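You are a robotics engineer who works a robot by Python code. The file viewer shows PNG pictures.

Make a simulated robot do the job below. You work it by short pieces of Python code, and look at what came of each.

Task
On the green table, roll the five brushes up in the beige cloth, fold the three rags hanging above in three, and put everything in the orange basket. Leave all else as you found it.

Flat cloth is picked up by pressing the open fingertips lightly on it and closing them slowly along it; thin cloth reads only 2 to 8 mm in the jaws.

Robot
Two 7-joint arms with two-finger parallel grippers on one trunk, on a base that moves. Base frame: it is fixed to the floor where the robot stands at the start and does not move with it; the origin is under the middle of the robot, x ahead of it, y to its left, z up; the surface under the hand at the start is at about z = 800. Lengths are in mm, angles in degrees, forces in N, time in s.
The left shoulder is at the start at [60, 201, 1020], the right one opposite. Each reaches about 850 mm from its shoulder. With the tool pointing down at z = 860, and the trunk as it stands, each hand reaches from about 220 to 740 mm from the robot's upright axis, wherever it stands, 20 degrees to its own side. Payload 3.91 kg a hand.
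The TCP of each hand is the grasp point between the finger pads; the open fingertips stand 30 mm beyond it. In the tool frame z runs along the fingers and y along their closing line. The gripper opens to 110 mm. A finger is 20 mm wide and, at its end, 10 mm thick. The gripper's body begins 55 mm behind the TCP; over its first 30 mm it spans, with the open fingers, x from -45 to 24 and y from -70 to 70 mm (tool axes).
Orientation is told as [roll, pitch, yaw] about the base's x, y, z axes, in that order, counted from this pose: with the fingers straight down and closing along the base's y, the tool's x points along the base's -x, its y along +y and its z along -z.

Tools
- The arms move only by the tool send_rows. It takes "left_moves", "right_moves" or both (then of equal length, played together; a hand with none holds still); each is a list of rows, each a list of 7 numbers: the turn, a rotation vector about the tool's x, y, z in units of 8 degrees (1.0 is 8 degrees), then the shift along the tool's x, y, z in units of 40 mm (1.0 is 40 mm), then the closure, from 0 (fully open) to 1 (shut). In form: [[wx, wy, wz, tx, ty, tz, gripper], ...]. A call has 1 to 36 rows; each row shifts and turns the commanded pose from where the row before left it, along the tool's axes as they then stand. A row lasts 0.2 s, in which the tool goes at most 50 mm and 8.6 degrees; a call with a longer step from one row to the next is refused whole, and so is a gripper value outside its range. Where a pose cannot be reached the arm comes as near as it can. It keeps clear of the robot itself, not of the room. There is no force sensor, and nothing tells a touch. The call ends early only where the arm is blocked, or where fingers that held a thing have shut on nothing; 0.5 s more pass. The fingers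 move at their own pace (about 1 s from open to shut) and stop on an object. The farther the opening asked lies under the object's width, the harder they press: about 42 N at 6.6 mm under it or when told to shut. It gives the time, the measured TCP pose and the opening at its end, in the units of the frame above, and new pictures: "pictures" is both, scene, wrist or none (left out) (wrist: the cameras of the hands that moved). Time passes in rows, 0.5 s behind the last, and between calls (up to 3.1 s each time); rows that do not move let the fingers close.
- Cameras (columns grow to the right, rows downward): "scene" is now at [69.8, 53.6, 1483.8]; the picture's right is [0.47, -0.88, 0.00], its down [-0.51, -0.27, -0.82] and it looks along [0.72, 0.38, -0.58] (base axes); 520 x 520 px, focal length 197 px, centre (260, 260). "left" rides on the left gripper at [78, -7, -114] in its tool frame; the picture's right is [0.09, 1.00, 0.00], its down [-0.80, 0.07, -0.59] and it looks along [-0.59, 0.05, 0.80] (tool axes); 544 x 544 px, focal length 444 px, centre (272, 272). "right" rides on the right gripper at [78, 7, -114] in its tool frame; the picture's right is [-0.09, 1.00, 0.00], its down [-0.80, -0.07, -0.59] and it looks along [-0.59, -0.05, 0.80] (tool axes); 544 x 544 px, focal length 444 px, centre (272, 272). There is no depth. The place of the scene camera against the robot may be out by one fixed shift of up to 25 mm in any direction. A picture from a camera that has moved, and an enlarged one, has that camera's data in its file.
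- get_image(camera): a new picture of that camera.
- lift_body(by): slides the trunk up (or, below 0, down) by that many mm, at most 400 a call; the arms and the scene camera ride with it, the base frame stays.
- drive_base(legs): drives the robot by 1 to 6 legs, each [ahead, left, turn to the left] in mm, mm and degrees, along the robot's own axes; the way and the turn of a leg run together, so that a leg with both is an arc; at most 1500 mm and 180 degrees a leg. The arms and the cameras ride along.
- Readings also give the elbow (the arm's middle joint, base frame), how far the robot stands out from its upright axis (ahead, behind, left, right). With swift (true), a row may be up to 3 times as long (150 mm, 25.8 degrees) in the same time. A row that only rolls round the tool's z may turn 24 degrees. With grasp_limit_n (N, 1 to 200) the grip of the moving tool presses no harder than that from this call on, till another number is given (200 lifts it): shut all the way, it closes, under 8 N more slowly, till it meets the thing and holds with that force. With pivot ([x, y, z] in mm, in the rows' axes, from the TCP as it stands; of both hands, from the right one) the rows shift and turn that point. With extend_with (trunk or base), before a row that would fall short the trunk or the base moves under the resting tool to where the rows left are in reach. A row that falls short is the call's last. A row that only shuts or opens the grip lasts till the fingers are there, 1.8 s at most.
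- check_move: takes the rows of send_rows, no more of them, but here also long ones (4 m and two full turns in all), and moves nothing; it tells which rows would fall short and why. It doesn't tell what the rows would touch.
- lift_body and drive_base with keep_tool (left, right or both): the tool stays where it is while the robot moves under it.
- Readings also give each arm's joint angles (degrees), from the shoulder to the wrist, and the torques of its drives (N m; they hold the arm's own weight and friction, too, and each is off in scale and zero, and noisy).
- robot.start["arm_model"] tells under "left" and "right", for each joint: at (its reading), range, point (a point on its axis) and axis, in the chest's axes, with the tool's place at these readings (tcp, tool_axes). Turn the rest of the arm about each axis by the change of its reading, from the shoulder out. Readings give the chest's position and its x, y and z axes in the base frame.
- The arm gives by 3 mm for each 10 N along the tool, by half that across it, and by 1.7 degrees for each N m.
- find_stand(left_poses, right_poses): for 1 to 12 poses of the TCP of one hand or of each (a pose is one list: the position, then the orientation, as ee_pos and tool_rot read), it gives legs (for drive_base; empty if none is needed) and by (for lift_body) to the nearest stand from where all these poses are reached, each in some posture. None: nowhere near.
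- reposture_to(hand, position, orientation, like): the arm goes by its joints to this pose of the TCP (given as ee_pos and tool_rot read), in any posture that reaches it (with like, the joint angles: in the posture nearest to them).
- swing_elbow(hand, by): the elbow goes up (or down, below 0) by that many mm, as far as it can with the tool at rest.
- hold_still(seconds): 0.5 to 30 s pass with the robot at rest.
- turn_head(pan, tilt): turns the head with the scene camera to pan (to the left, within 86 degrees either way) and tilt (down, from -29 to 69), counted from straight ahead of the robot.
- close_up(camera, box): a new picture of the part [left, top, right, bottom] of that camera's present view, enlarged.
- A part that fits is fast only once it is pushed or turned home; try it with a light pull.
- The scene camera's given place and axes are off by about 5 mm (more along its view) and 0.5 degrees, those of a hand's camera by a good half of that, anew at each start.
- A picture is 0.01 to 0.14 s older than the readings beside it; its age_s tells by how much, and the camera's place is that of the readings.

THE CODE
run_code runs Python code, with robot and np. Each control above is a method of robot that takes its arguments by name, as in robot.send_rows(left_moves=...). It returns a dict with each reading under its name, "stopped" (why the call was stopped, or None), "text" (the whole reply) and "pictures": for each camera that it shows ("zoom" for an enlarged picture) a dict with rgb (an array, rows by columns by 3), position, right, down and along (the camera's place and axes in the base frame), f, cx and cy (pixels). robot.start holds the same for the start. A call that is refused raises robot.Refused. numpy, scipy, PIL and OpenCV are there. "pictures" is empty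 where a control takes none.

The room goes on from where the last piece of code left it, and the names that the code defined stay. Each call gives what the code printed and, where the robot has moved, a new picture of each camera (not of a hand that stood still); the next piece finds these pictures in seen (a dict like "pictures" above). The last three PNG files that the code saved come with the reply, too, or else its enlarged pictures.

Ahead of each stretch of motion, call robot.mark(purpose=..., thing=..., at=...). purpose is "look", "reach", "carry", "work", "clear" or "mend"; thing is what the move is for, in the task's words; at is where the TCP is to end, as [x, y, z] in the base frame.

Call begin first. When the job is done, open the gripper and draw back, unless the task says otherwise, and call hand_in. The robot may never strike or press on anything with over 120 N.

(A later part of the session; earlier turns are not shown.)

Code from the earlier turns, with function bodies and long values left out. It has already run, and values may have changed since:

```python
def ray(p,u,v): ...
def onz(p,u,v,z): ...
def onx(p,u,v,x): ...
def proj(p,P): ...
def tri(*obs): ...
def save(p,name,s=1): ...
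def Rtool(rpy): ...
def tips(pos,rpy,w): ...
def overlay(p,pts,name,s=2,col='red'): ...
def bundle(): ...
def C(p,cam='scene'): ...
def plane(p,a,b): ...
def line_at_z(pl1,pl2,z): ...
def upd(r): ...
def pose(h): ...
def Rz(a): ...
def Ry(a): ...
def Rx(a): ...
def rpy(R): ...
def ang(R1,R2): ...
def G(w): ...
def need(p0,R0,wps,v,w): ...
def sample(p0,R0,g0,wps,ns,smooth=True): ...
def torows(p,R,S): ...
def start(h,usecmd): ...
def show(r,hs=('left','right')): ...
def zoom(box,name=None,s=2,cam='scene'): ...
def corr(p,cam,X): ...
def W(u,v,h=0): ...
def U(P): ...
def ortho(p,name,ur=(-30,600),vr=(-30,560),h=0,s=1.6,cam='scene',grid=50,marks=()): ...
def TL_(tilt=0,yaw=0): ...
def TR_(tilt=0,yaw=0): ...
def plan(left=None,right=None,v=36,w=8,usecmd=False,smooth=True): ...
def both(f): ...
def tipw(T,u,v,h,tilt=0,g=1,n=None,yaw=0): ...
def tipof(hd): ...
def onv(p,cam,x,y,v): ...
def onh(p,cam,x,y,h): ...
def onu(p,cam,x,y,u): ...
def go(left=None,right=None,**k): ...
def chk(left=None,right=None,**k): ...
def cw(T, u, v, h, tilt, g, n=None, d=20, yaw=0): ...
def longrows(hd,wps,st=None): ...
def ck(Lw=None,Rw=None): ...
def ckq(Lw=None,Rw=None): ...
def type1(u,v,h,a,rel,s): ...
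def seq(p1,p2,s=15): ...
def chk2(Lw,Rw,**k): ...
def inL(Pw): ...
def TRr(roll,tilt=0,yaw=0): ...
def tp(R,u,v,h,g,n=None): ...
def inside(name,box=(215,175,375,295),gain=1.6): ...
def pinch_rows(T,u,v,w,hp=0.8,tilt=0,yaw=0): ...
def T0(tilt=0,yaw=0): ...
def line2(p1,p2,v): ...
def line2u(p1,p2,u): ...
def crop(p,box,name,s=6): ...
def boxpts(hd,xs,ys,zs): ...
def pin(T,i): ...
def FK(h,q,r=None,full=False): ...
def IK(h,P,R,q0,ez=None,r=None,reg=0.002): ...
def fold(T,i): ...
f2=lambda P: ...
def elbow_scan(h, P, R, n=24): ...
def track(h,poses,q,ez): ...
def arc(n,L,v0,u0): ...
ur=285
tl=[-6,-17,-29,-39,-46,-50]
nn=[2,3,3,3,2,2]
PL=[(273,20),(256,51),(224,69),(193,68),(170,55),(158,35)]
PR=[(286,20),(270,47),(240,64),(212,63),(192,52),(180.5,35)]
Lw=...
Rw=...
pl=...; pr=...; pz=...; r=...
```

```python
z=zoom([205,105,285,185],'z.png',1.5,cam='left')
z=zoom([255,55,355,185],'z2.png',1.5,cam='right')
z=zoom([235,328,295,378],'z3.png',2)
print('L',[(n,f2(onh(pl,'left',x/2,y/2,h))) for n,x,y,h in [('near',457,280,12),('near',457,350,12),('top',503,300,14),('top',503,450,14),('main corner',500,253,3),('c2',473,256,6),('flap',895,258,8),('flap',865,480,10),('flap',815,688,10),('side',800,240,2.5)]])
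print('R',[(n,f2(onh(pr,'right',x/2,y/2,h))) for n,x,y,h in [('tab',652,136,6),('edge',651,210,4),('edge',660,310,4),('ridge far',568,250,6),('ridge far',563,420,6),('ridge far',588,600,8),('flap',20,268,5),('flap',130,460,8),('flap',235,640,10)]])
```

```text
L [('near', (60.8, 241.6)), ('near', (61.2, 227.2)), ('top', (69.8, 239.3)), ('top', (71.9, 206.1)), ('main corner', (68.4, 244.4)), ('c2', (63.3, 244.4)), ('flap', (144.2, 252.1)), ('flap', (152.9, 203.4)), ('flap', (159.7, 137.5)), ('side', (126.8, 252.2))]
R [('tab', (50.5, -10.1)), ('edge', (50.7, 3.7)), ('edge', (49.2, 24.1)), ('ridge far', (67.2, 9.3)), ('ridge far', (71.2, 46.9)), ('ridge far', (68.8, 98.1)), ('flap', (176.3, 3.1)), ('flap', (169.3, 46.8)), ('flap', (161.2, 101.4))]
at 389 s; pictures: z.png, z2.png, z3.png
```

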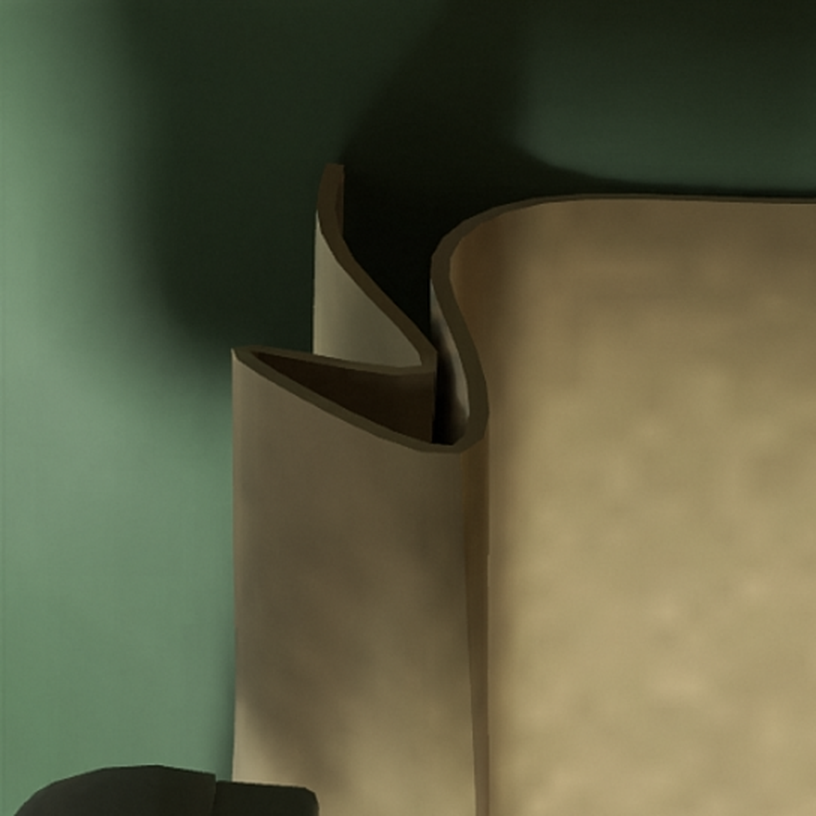

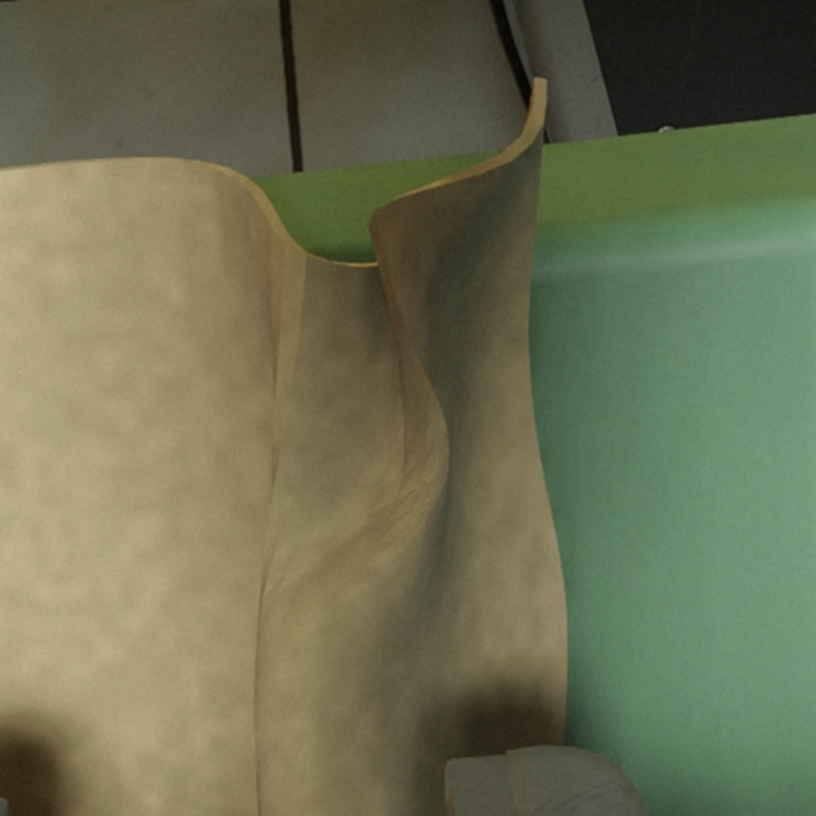

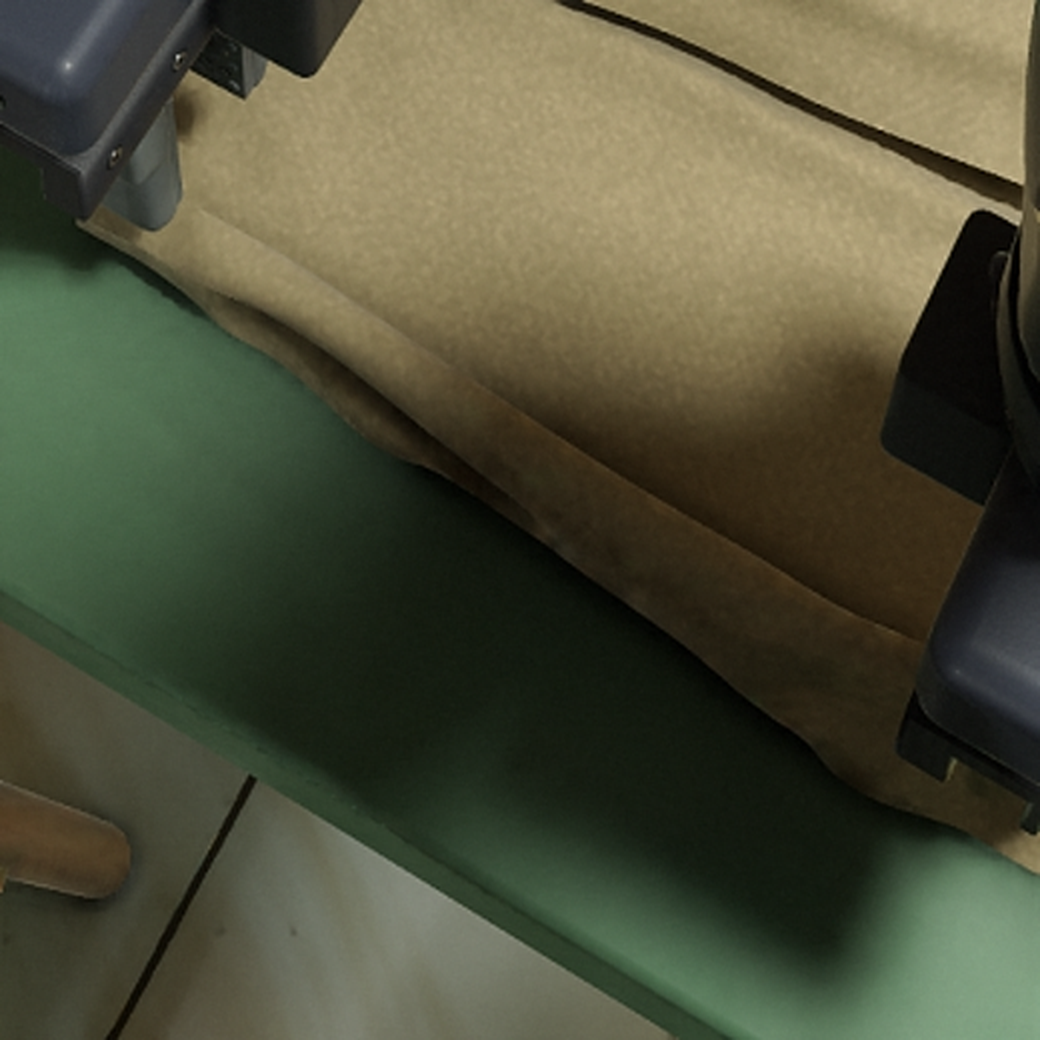

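```python
Lw=[tipw(TL_,51,168,24,10,1,3,0),tipw(TL_,52,168,8,10,1,2),tipw(TL_,52,168,0.0,10,1,2),tipw(TL_,17,168,0.0,10,1,4),tipw(TL_,20,172,22,8,G(10),2),tipw(TL_,42,222,34,2,G(22),3)]
Rw=[tipw(TR_,49,56,25,10,1,3,0),tipw(TR_,49.5,56,11,10,1,2),tipw(TR_,49.5,56,3.4,10,1,2),tipw(TR_,25,56,3.4,10,1,4),tipw(TR_,28,52,25,8,G(10),2),tipw(TR_,46,32,37,3,G(22),3)]
if chk2(Lw,Rw):
    robot.mark(purpose='mend',thing='beige cloth',at=list(Lw[3][0]))
    r=go(Lw[:3],Rw[:3],pictures='wrist',smooth=False); pr=r['pictures']['right']; pl=r['pictures']['left']; save(pr,'r0.png',1.5); save(pl,'l0.png',1.5); print(tipof('left'),tipof('right'))
```

```text
16 every row is in reach
left err [ 2.1 -1.4  5.7] ang 0.3
right err [-0.5 -1.9  2. ] ang 0.2
t 390.9 stopped None
left [453.6, 434.0, 892.7] [-10.2, 0.2, -94.7] w 2.3 q [26.6, 64.3, 52.6, 123.7, -76.5, 69.6, -21.9] tq [-3.63, -10.63, 3.73, 0.08, 0.08, 0.1, 0.02] elb [423.0, 707.0, 1222.0]
right [439.5, 322.0, 892.4] [10.0, -0.2, 85.4] w 0.0 q [-59.5, 57.3, -30.0, 121.8, 37.5, 29.6, -71.9] tq [-2.82, -8.74, -0.38, -2.0, 0.04, -0.26, 0.03] elb [373.0, 276.0, 1387.0]
[ 54.1 166.9   5.7] [49.1 54.1  5.4]
at 391 s; pictures: scene, right, left, r0.png, l0.png
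```

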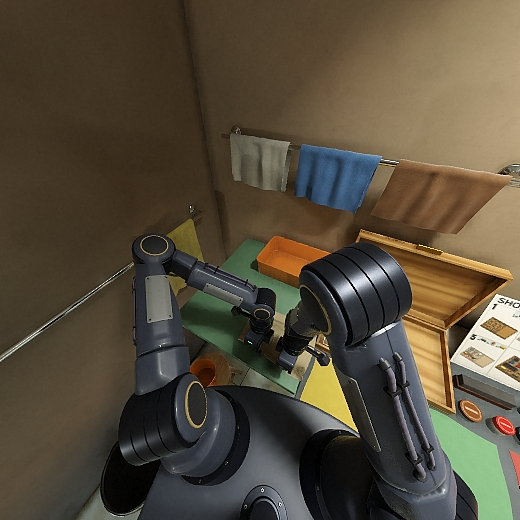

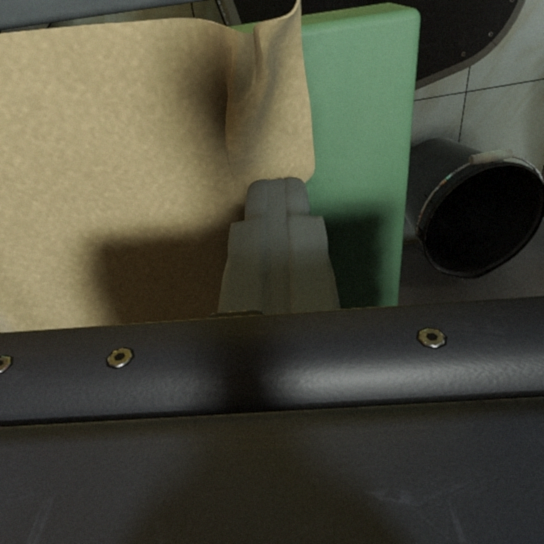

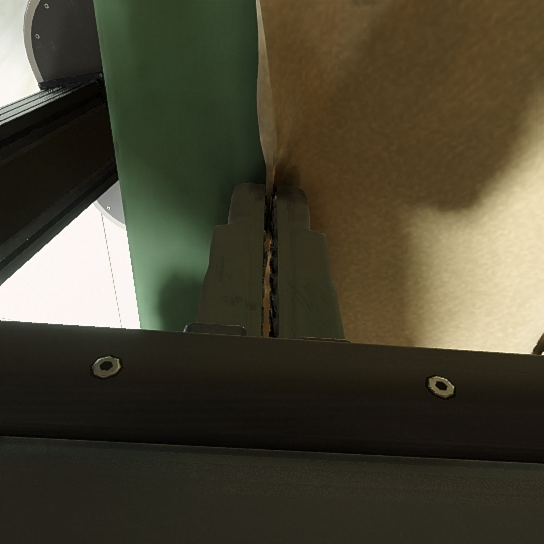

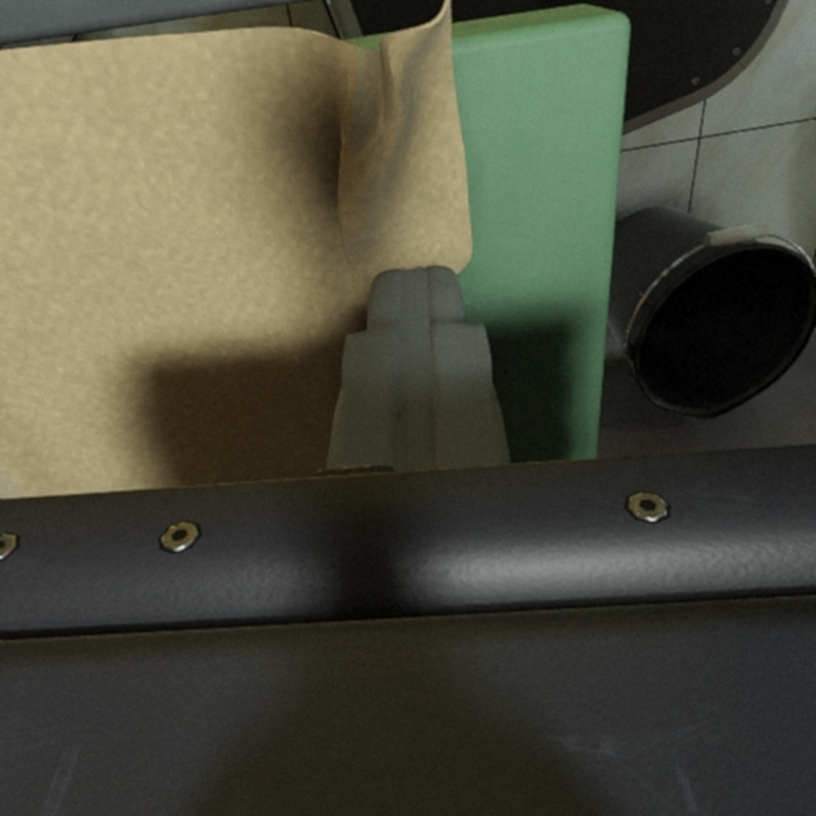

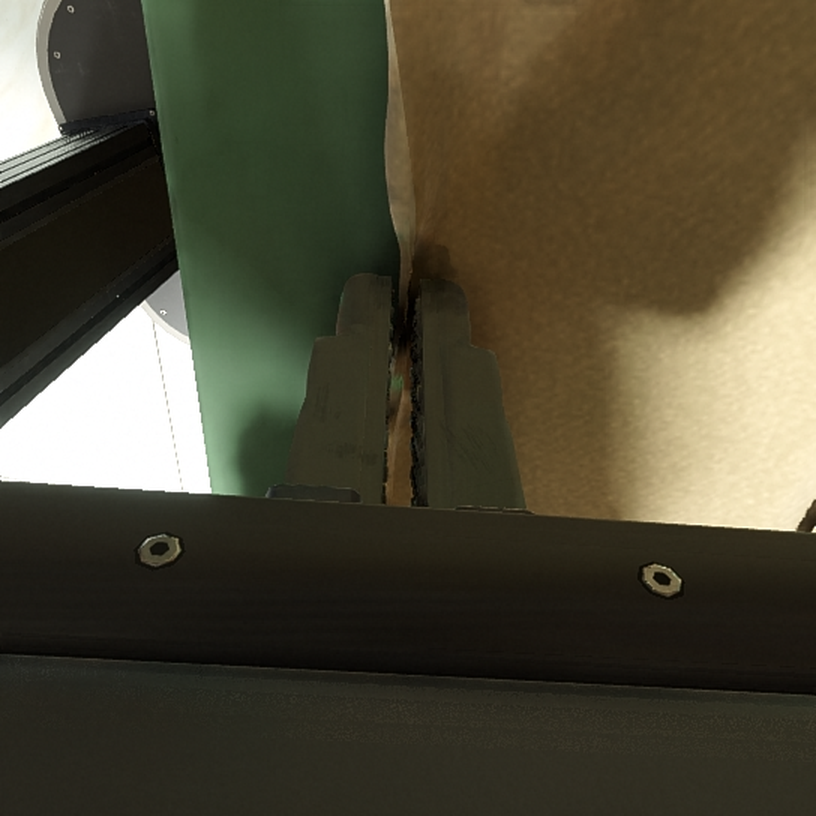

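```python
Lw=[tipw(TL_,52,168,3.5,10,G(14),1),tipw(TL_,48,172,14,8,G(16),1),tipw(TL_,44,205,38,4,G(16),4)]
Rw=[tipw(TR_,49.5,56,3.4,10,1,1),tipw(TR_,46,56,3.4,10,1,1),tipw(TR_,24,56,3.4,10,1,4)]
if chk2(Lw,Rw):
    r=go(Lw,Rw,pictures='wrist',smooth=False); pr=r['pictures']['right']; pl=r['pictures']['left']; save(pr,'r0.png',1.5); save(pl,'l0.png',2); print(tipof('left'),tipof('right'))
    pz=zoom([222,295,312,385],'z.png',2)
```

```text
6 every row is in reach
left err [ 1.9 -1.1  3.6] ang 0.2
right err [ 1. -1.  2.] ang 0.5
t 392.7 stopped None
left [445.3, 472.0, 929.0] [-4.2, 0.1, -94.7] w 16.3 q [36.1, 53.7, 59.5, 130.8, -75.7, 67.5, -25.7] tq [-3.77, -11.37, 4.19, -1.0, 0.03, 0.02, 0.0] elb [364.0, 737.0, 1263.0]
right [415.6, 325.0, 892.4] [9.7, -0.4, 85.4] w 0.0 q [-62.0, 56.5, -27.8, 124.8, 39.1, 26.9, -70.1] tq [-2.81, -8.48, 0.06, -0.16, -0.05, 0.41, 0.02] elb [360.0, 276.0, 1391.0]
[ 45.9 204.1  41.6] [25.2 55.3  5.3]
at 393 s; pictures: scene, right, left, r0.png, l0.png, z.png
```

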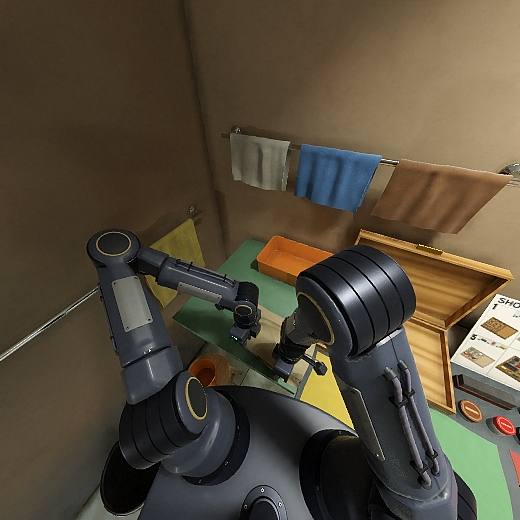

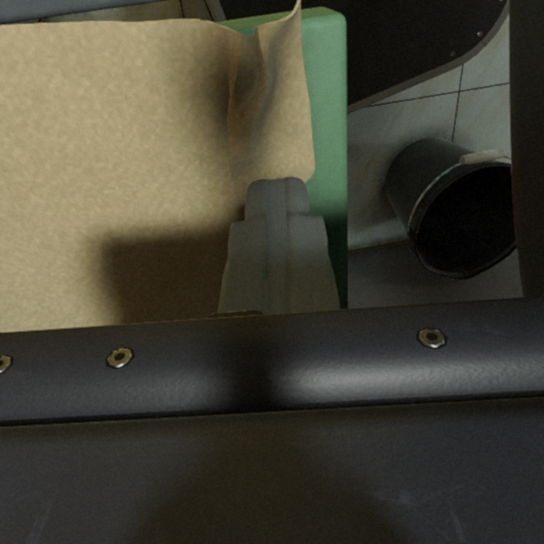

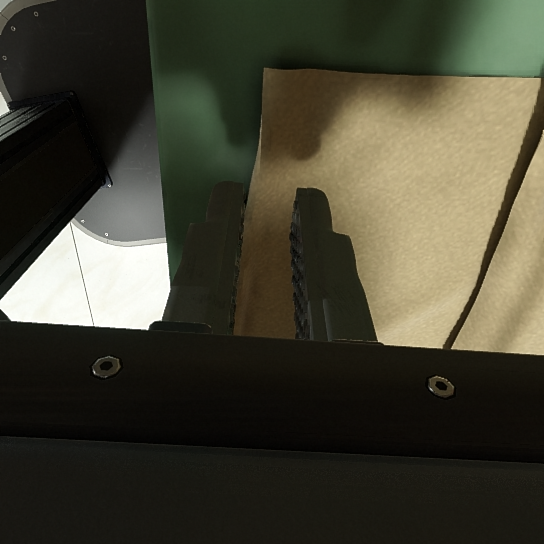

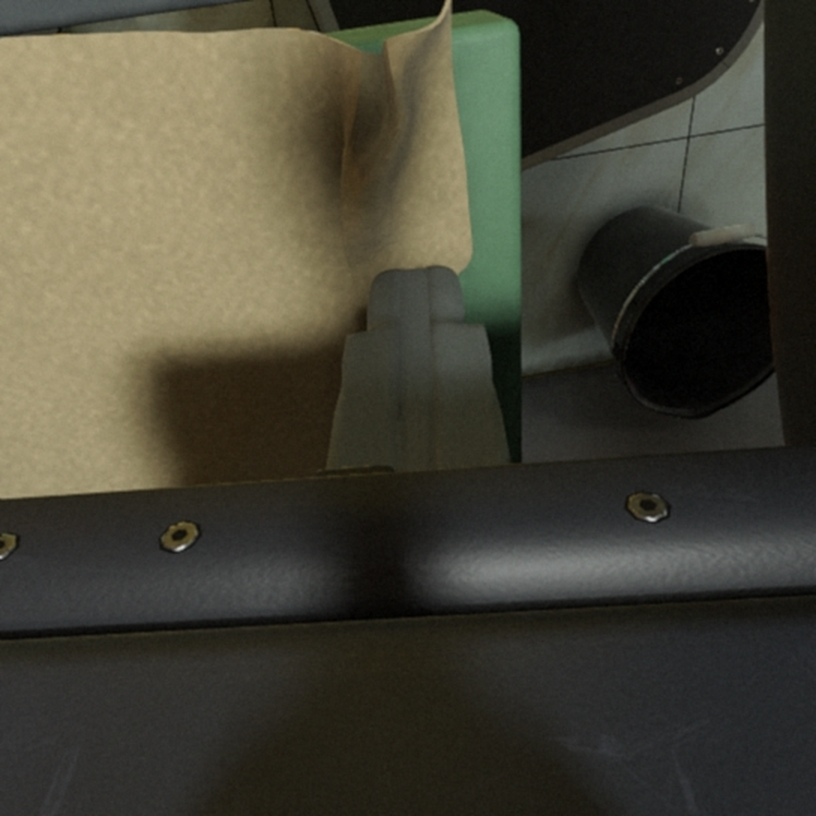

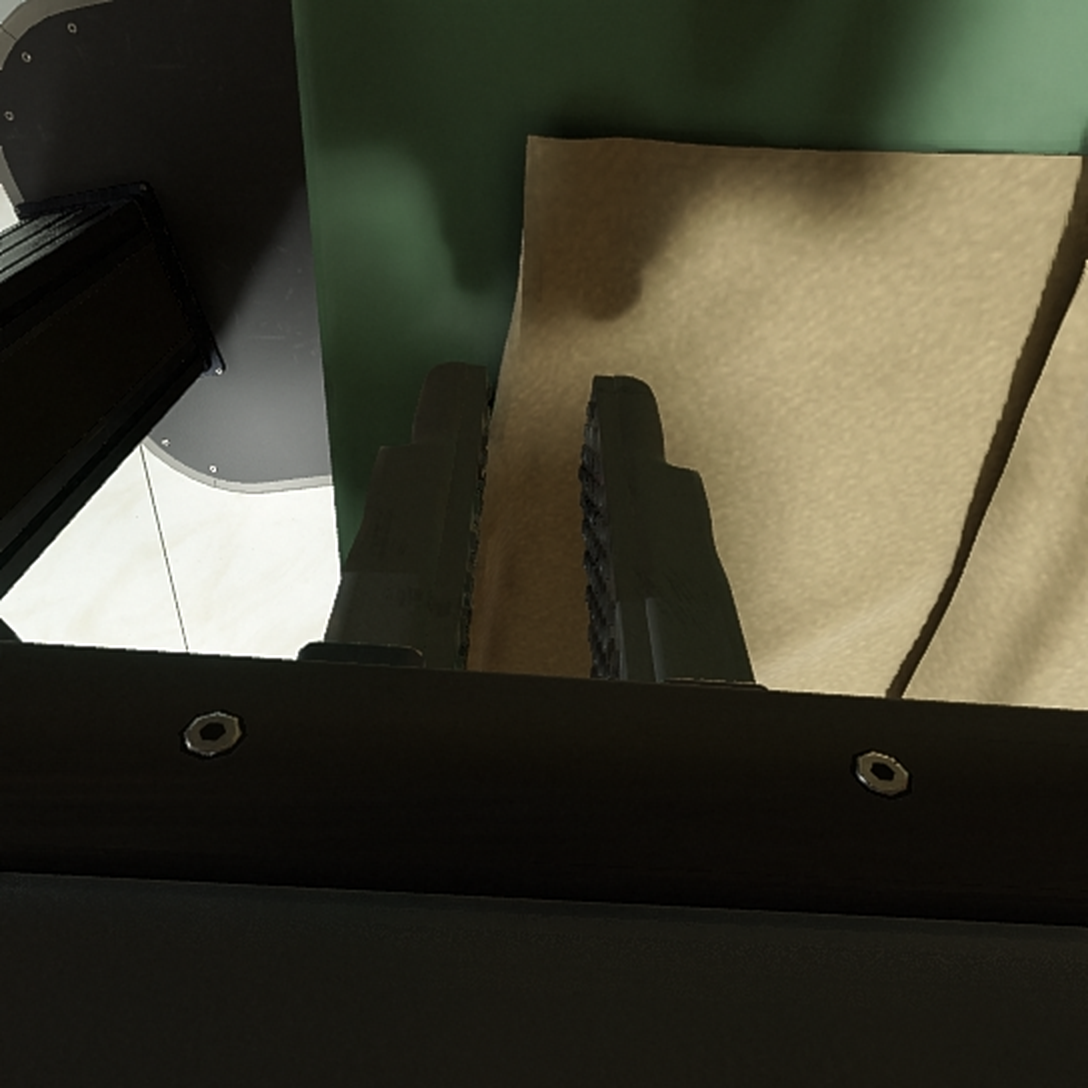

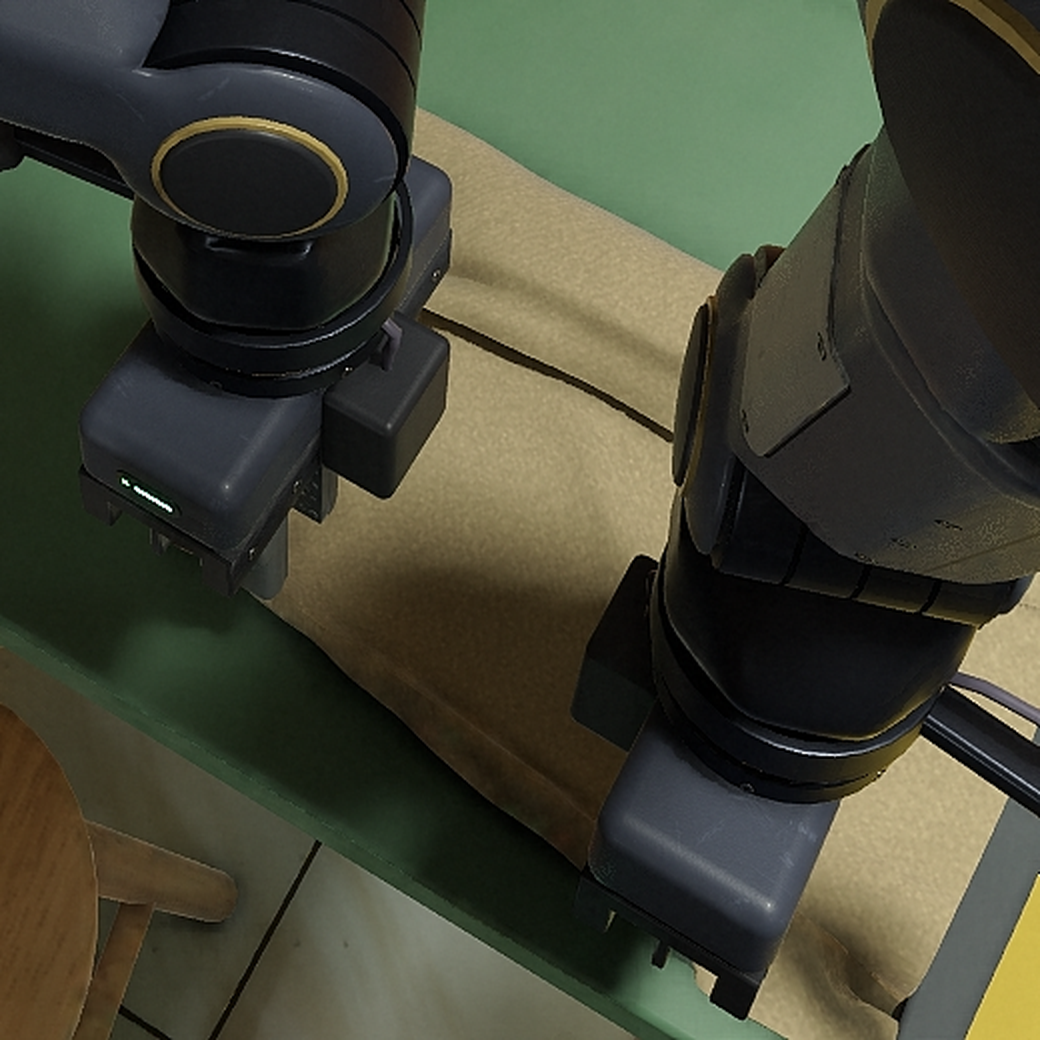

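```python
import inspect
print(tipof('left'), tipof('right'))
pz=zoom([222,295,312,385],'z.png')
pl=robot.get_image(camera='left')['pictures']['left']
pr=robot.get_image(camera='right')['pictures']['right']
save(pl['rgb'],'l.png',2) if False else None
```

```text
[ 45.9 204.1  41.6] [25.2 55.3  5.3]
at 393 s; pictures: z.png
```

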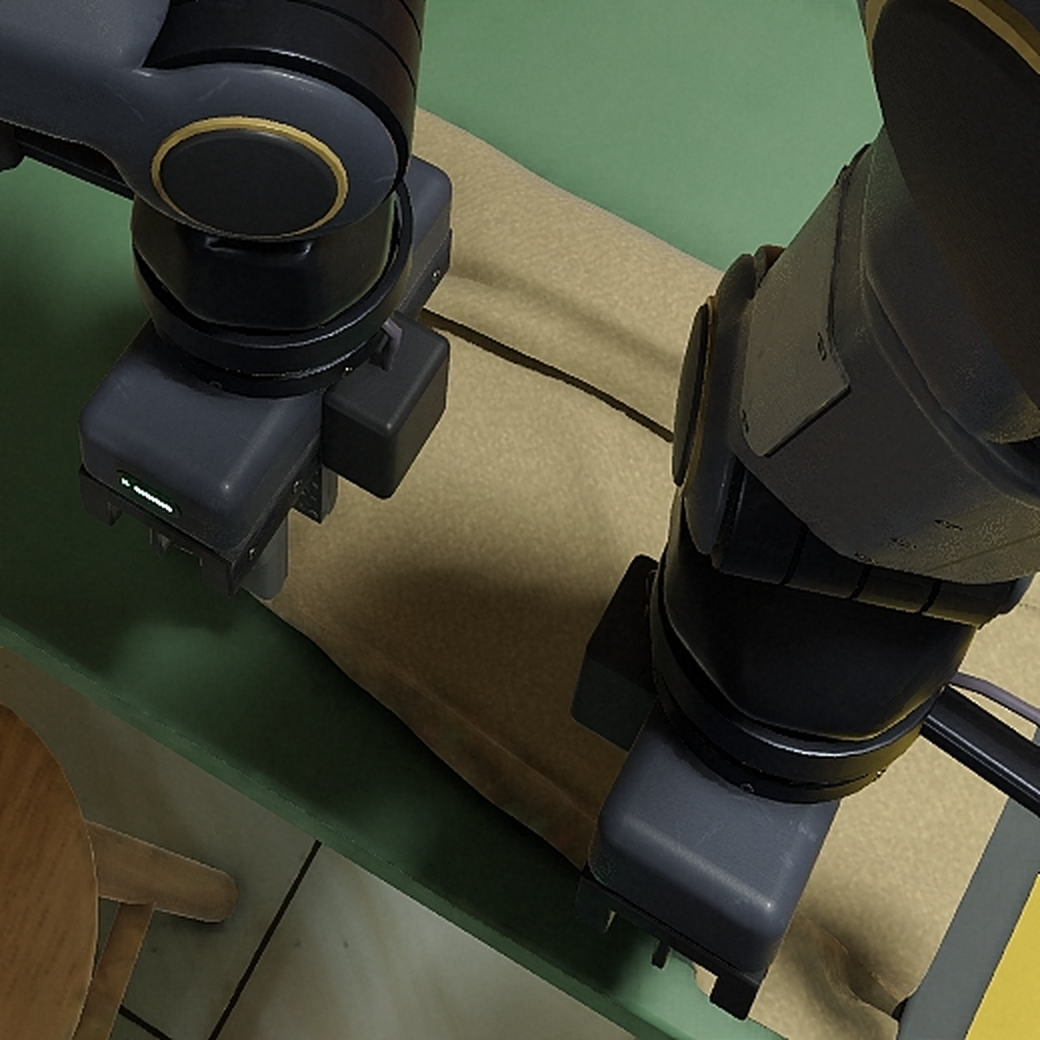

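```python
save(pl,'l.png',2); save(pr,'r.png',2)
ortho(pz,'o.png',ur=(-20,280),vr=(-40,300),h=3,s=3,cam='zoom' if False else 'scene',grid=25)
```

```text
at 393 s; pictures: l.png, r.png, o.png
```

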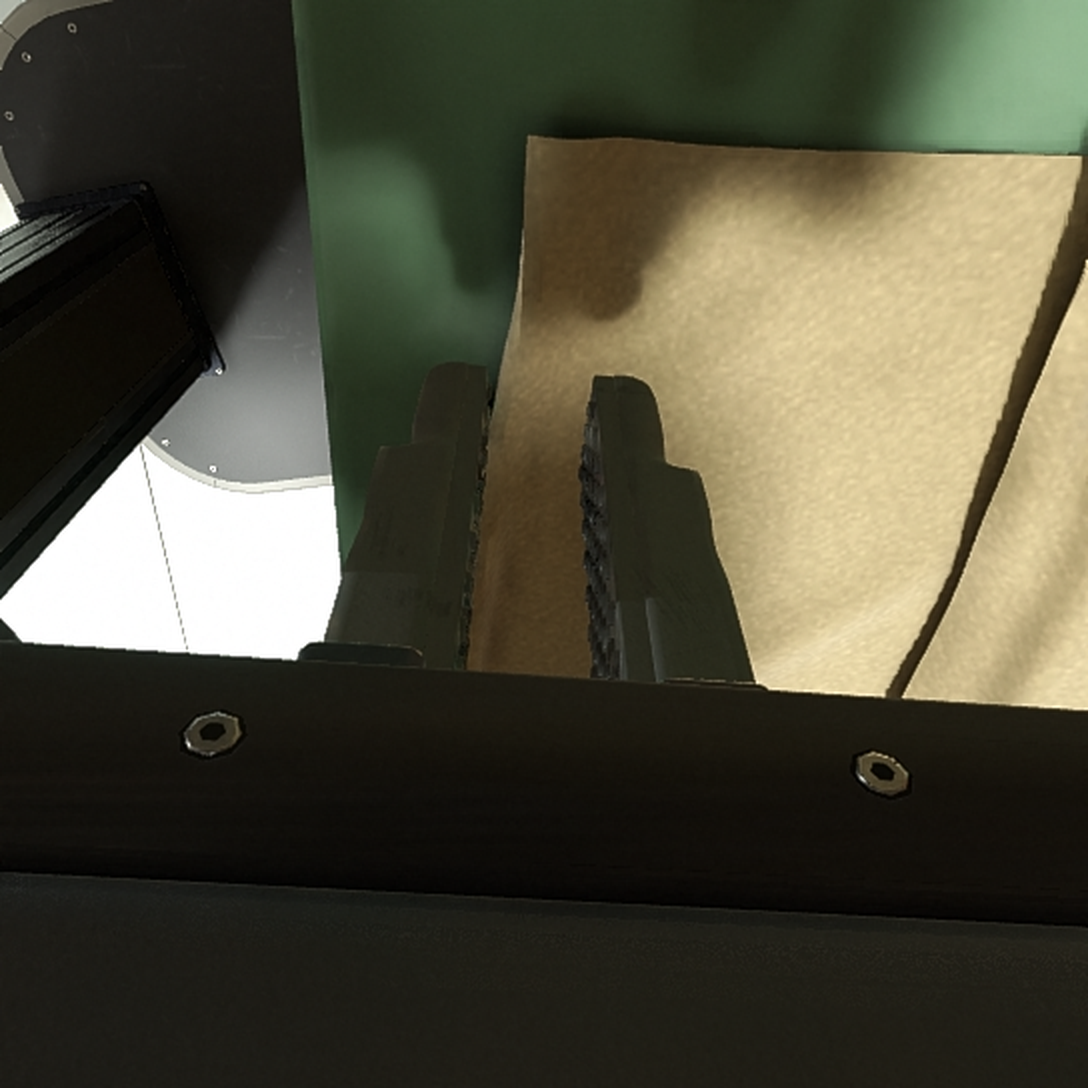

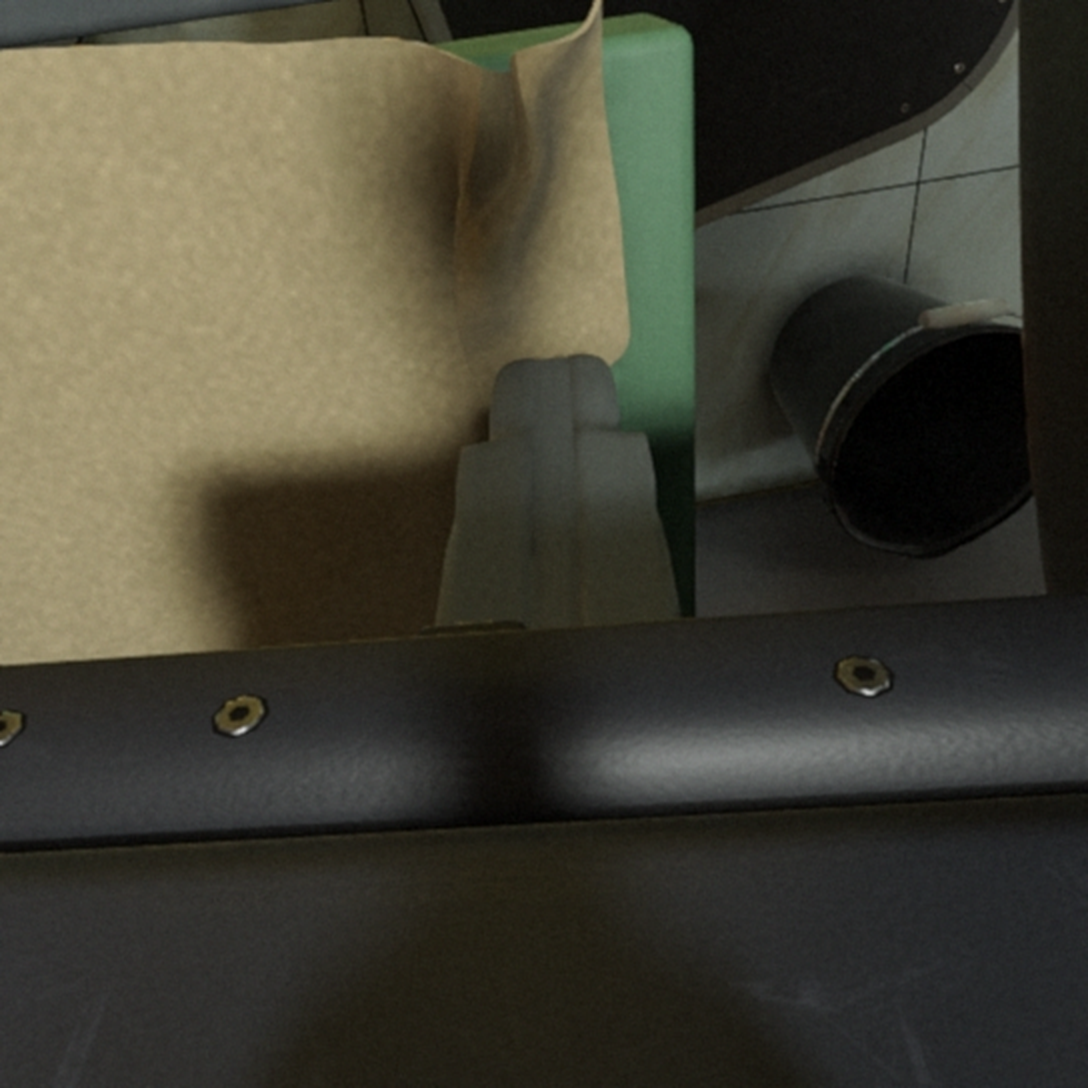

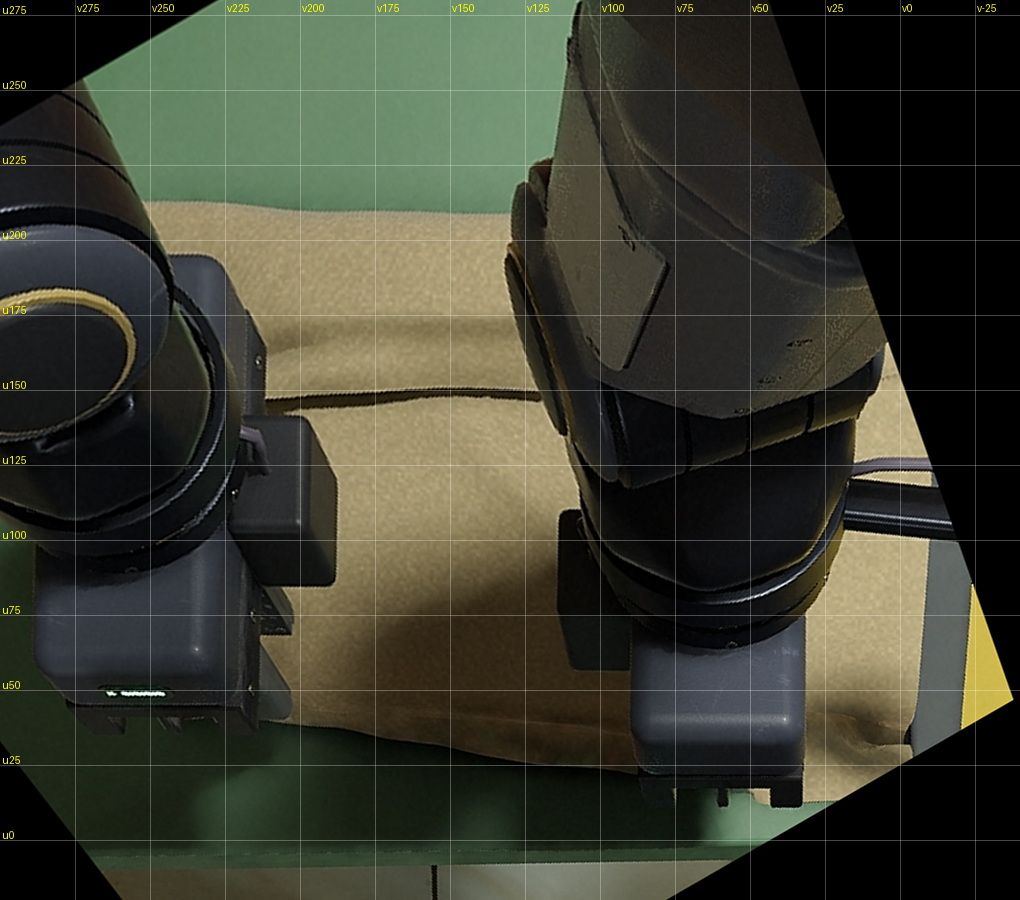

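```python
for p in [(528,137),(505,370),(480,600),(800,150),(1080,155),(1085,265),(1010,440),(905,690)]:
    print('L',p,np.round(onh(pl,'left',p[0]/2,p[1]/2,3),1))
for p in [(600,5),(600,35),(628,350),(515,65),(460,130),(455,280),(480,380),(400,38),(0,52)]:
    print('R',p,np.round(onh(pr,'right',p[0]/2,p[1]/2,3),1))
ortho(pl,'ol.png',ur=(-20,220),vr=(100,300),h=3,s=4,cam='left',grid=25)
ortho(pr,'or.png',ur=(-20,220),vr=(-40,160),h=3,s=4,cam='right',grid=25)
p2=zoom([262,300,332,370],'z.png')
```

```text
L (528, 137) [ 38.5 242.7   3. ]
L (505, 370) [ 37.1 195.7   3. ]
L (480, 600) [ 34.6 130.4   3. ]
L (800, 150) [ 88.  245.6   3. ]
L (1080, 155) [137.  249.8   3. ]
L (1085, 265) [146.3 231.    3. ]
L (1010, 440) [147.3 192.8   3. ]
L (905, 690) [149.7 116.3   3. ]
R (600, 5) [13.1 -5.5  3. ]
R (600, 35) [13.3 -1.8  3. ]
R (628, 350) [11.  47.5  3. ]
R (515, 65) [26.   0.6  3. ]
R (460, 130) [35.2  8.1  3. ]
R (455, 280) [39.4 30.3  3. ]
R (480, 380) [37.7 48.6  3. ]
R (400, 38) [41.7 -4.6  3. ]
R (0, 52) [93.8 -8.9  3. ]
at 393 s; pictures: ol.png, or.png, z.png
```

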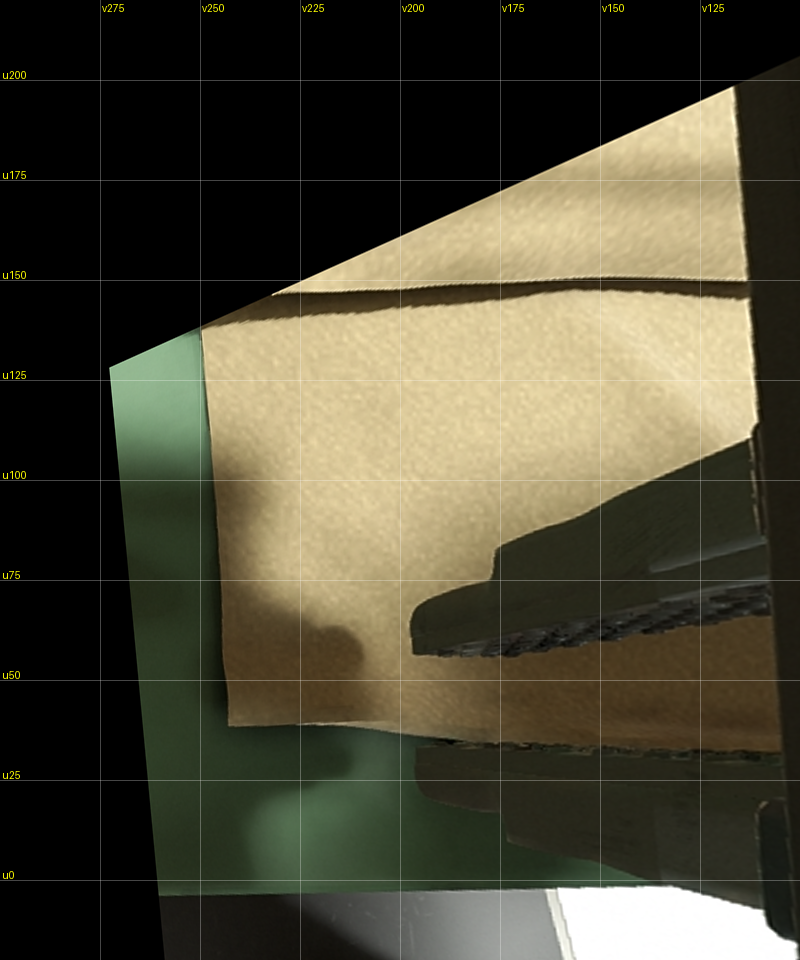

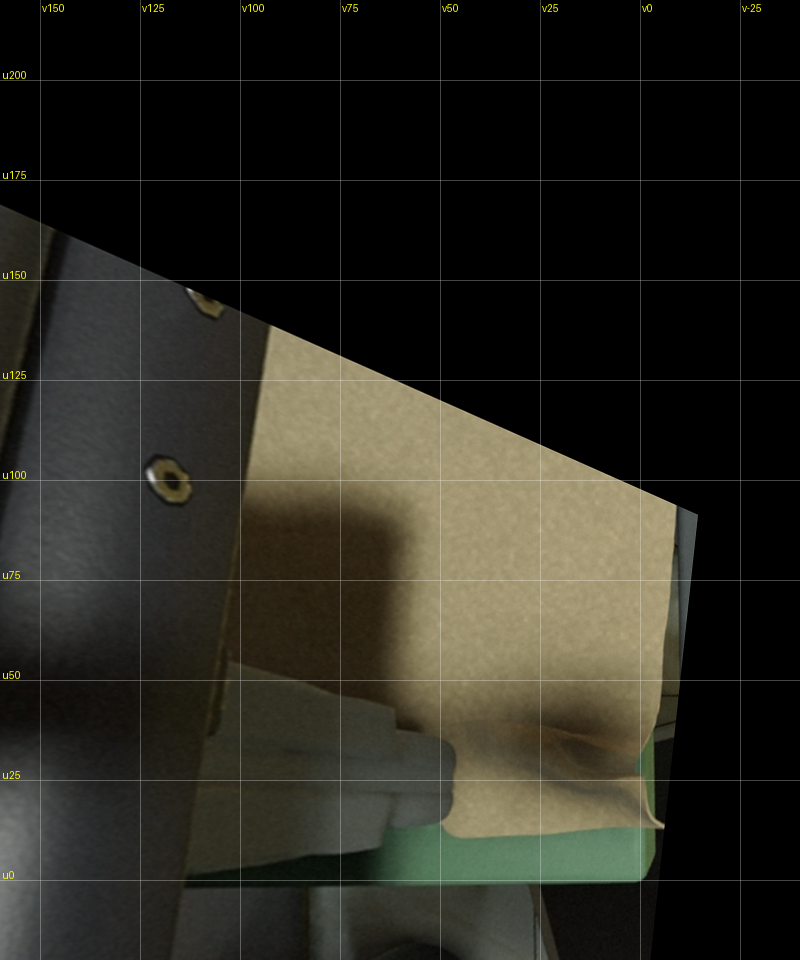

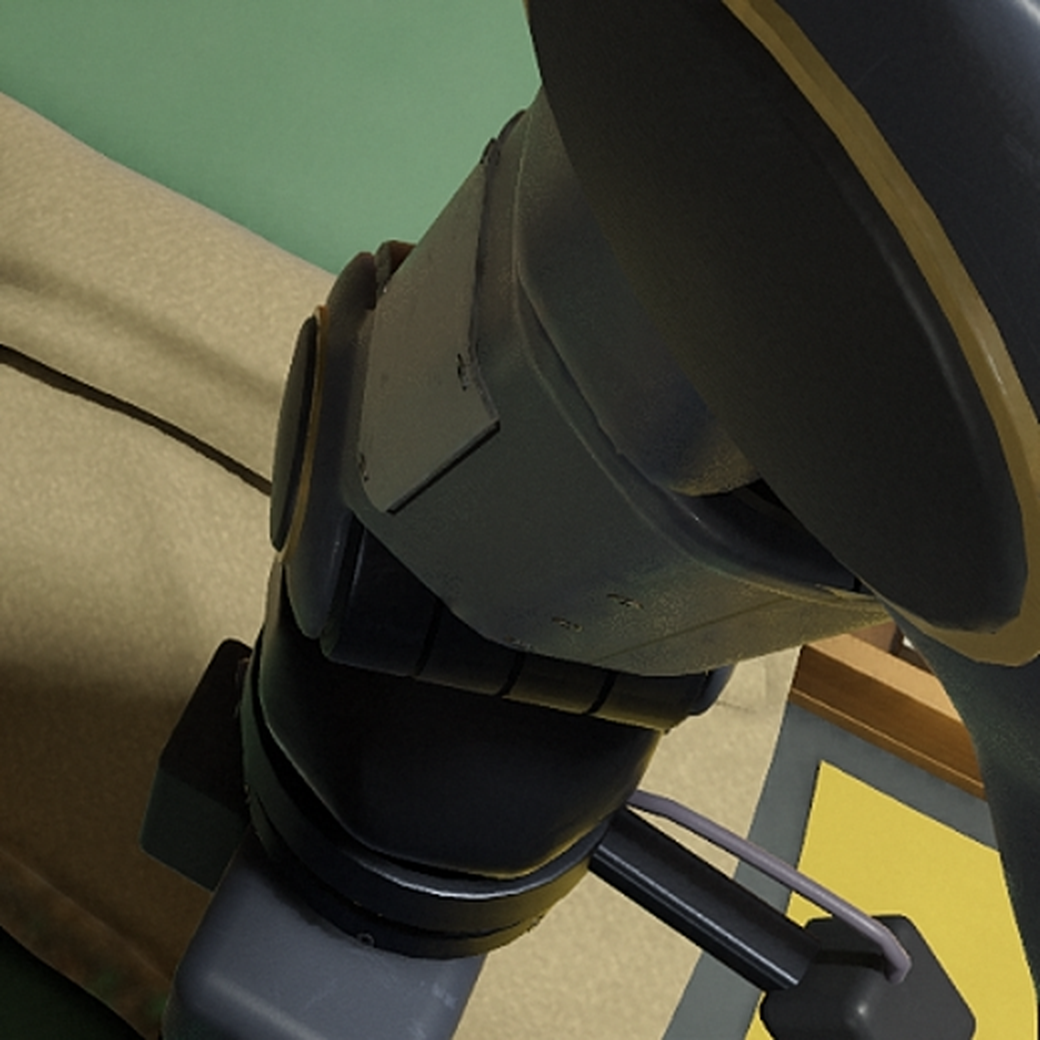

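```python
Lw=[tipw(TL_,50,214,28,2,G(22),2),tipw(TL_,51,222,12,0,G(22),2),tipw(TL_,51,223,8,0,G(22),2),tipw(TL_,51,223,-2,0,G(22),3)]
Rw=[tipw(TR_,26,54,18,8,G(10),2),tipw(TR_,31,28,20,1,G(28),2),tipw(TR_,32,25,14,0,G(28),2),tipw(TR_,32,25,2,0,G(28),3)]
if chk2(Lw,Rw):
    robot.mark(purpose='reach',thing='beige cloth',at=list(Lw[-1][0]))
    r=go(Lw,Rw,pictures='wrist')
    print(tipof('left'),tipof('right'))
    pl=r['pictures']['left'];pr=r['pictures']['right']; save(pl,'l.png',2); save(pr,'r.png',2)
```

```text
9 every row is in reach
left err [ 2.  -0.9  5.8] ang 0.2
right err [-0.9 -2.4  1.6] ang 0.5
t 394.8 stopped None
left [451.7, 489.8, 891.3] [-0.2, 0.1, -94.7] w 22.3 q [39.0, 56.7, 52.9, 131.9, -88.1, 62.1, -23.8] tq [-3.73, -9.34, 2.96, -0.43, -0.12, -0.28, 0.05] elb [362.0, 748.0, 1244.0]
right [414.0, 292.5, 891.1] [0.1, -0.5, 85.4] w 27.8 q [-64.1, 54.2, -26.9, 133.7, 39.3, 12.3, -69.6] tq [-1.76, -8.33, -0.44, -1.21, -0.05, -0.17, -0.07] elb [349.0, 268.0, 1401.0]
[ 52.9 222.3   3.8] [31.2 22.8  3.6]
at 395 s; pictures: scene, right, left, l.png, r.png
```

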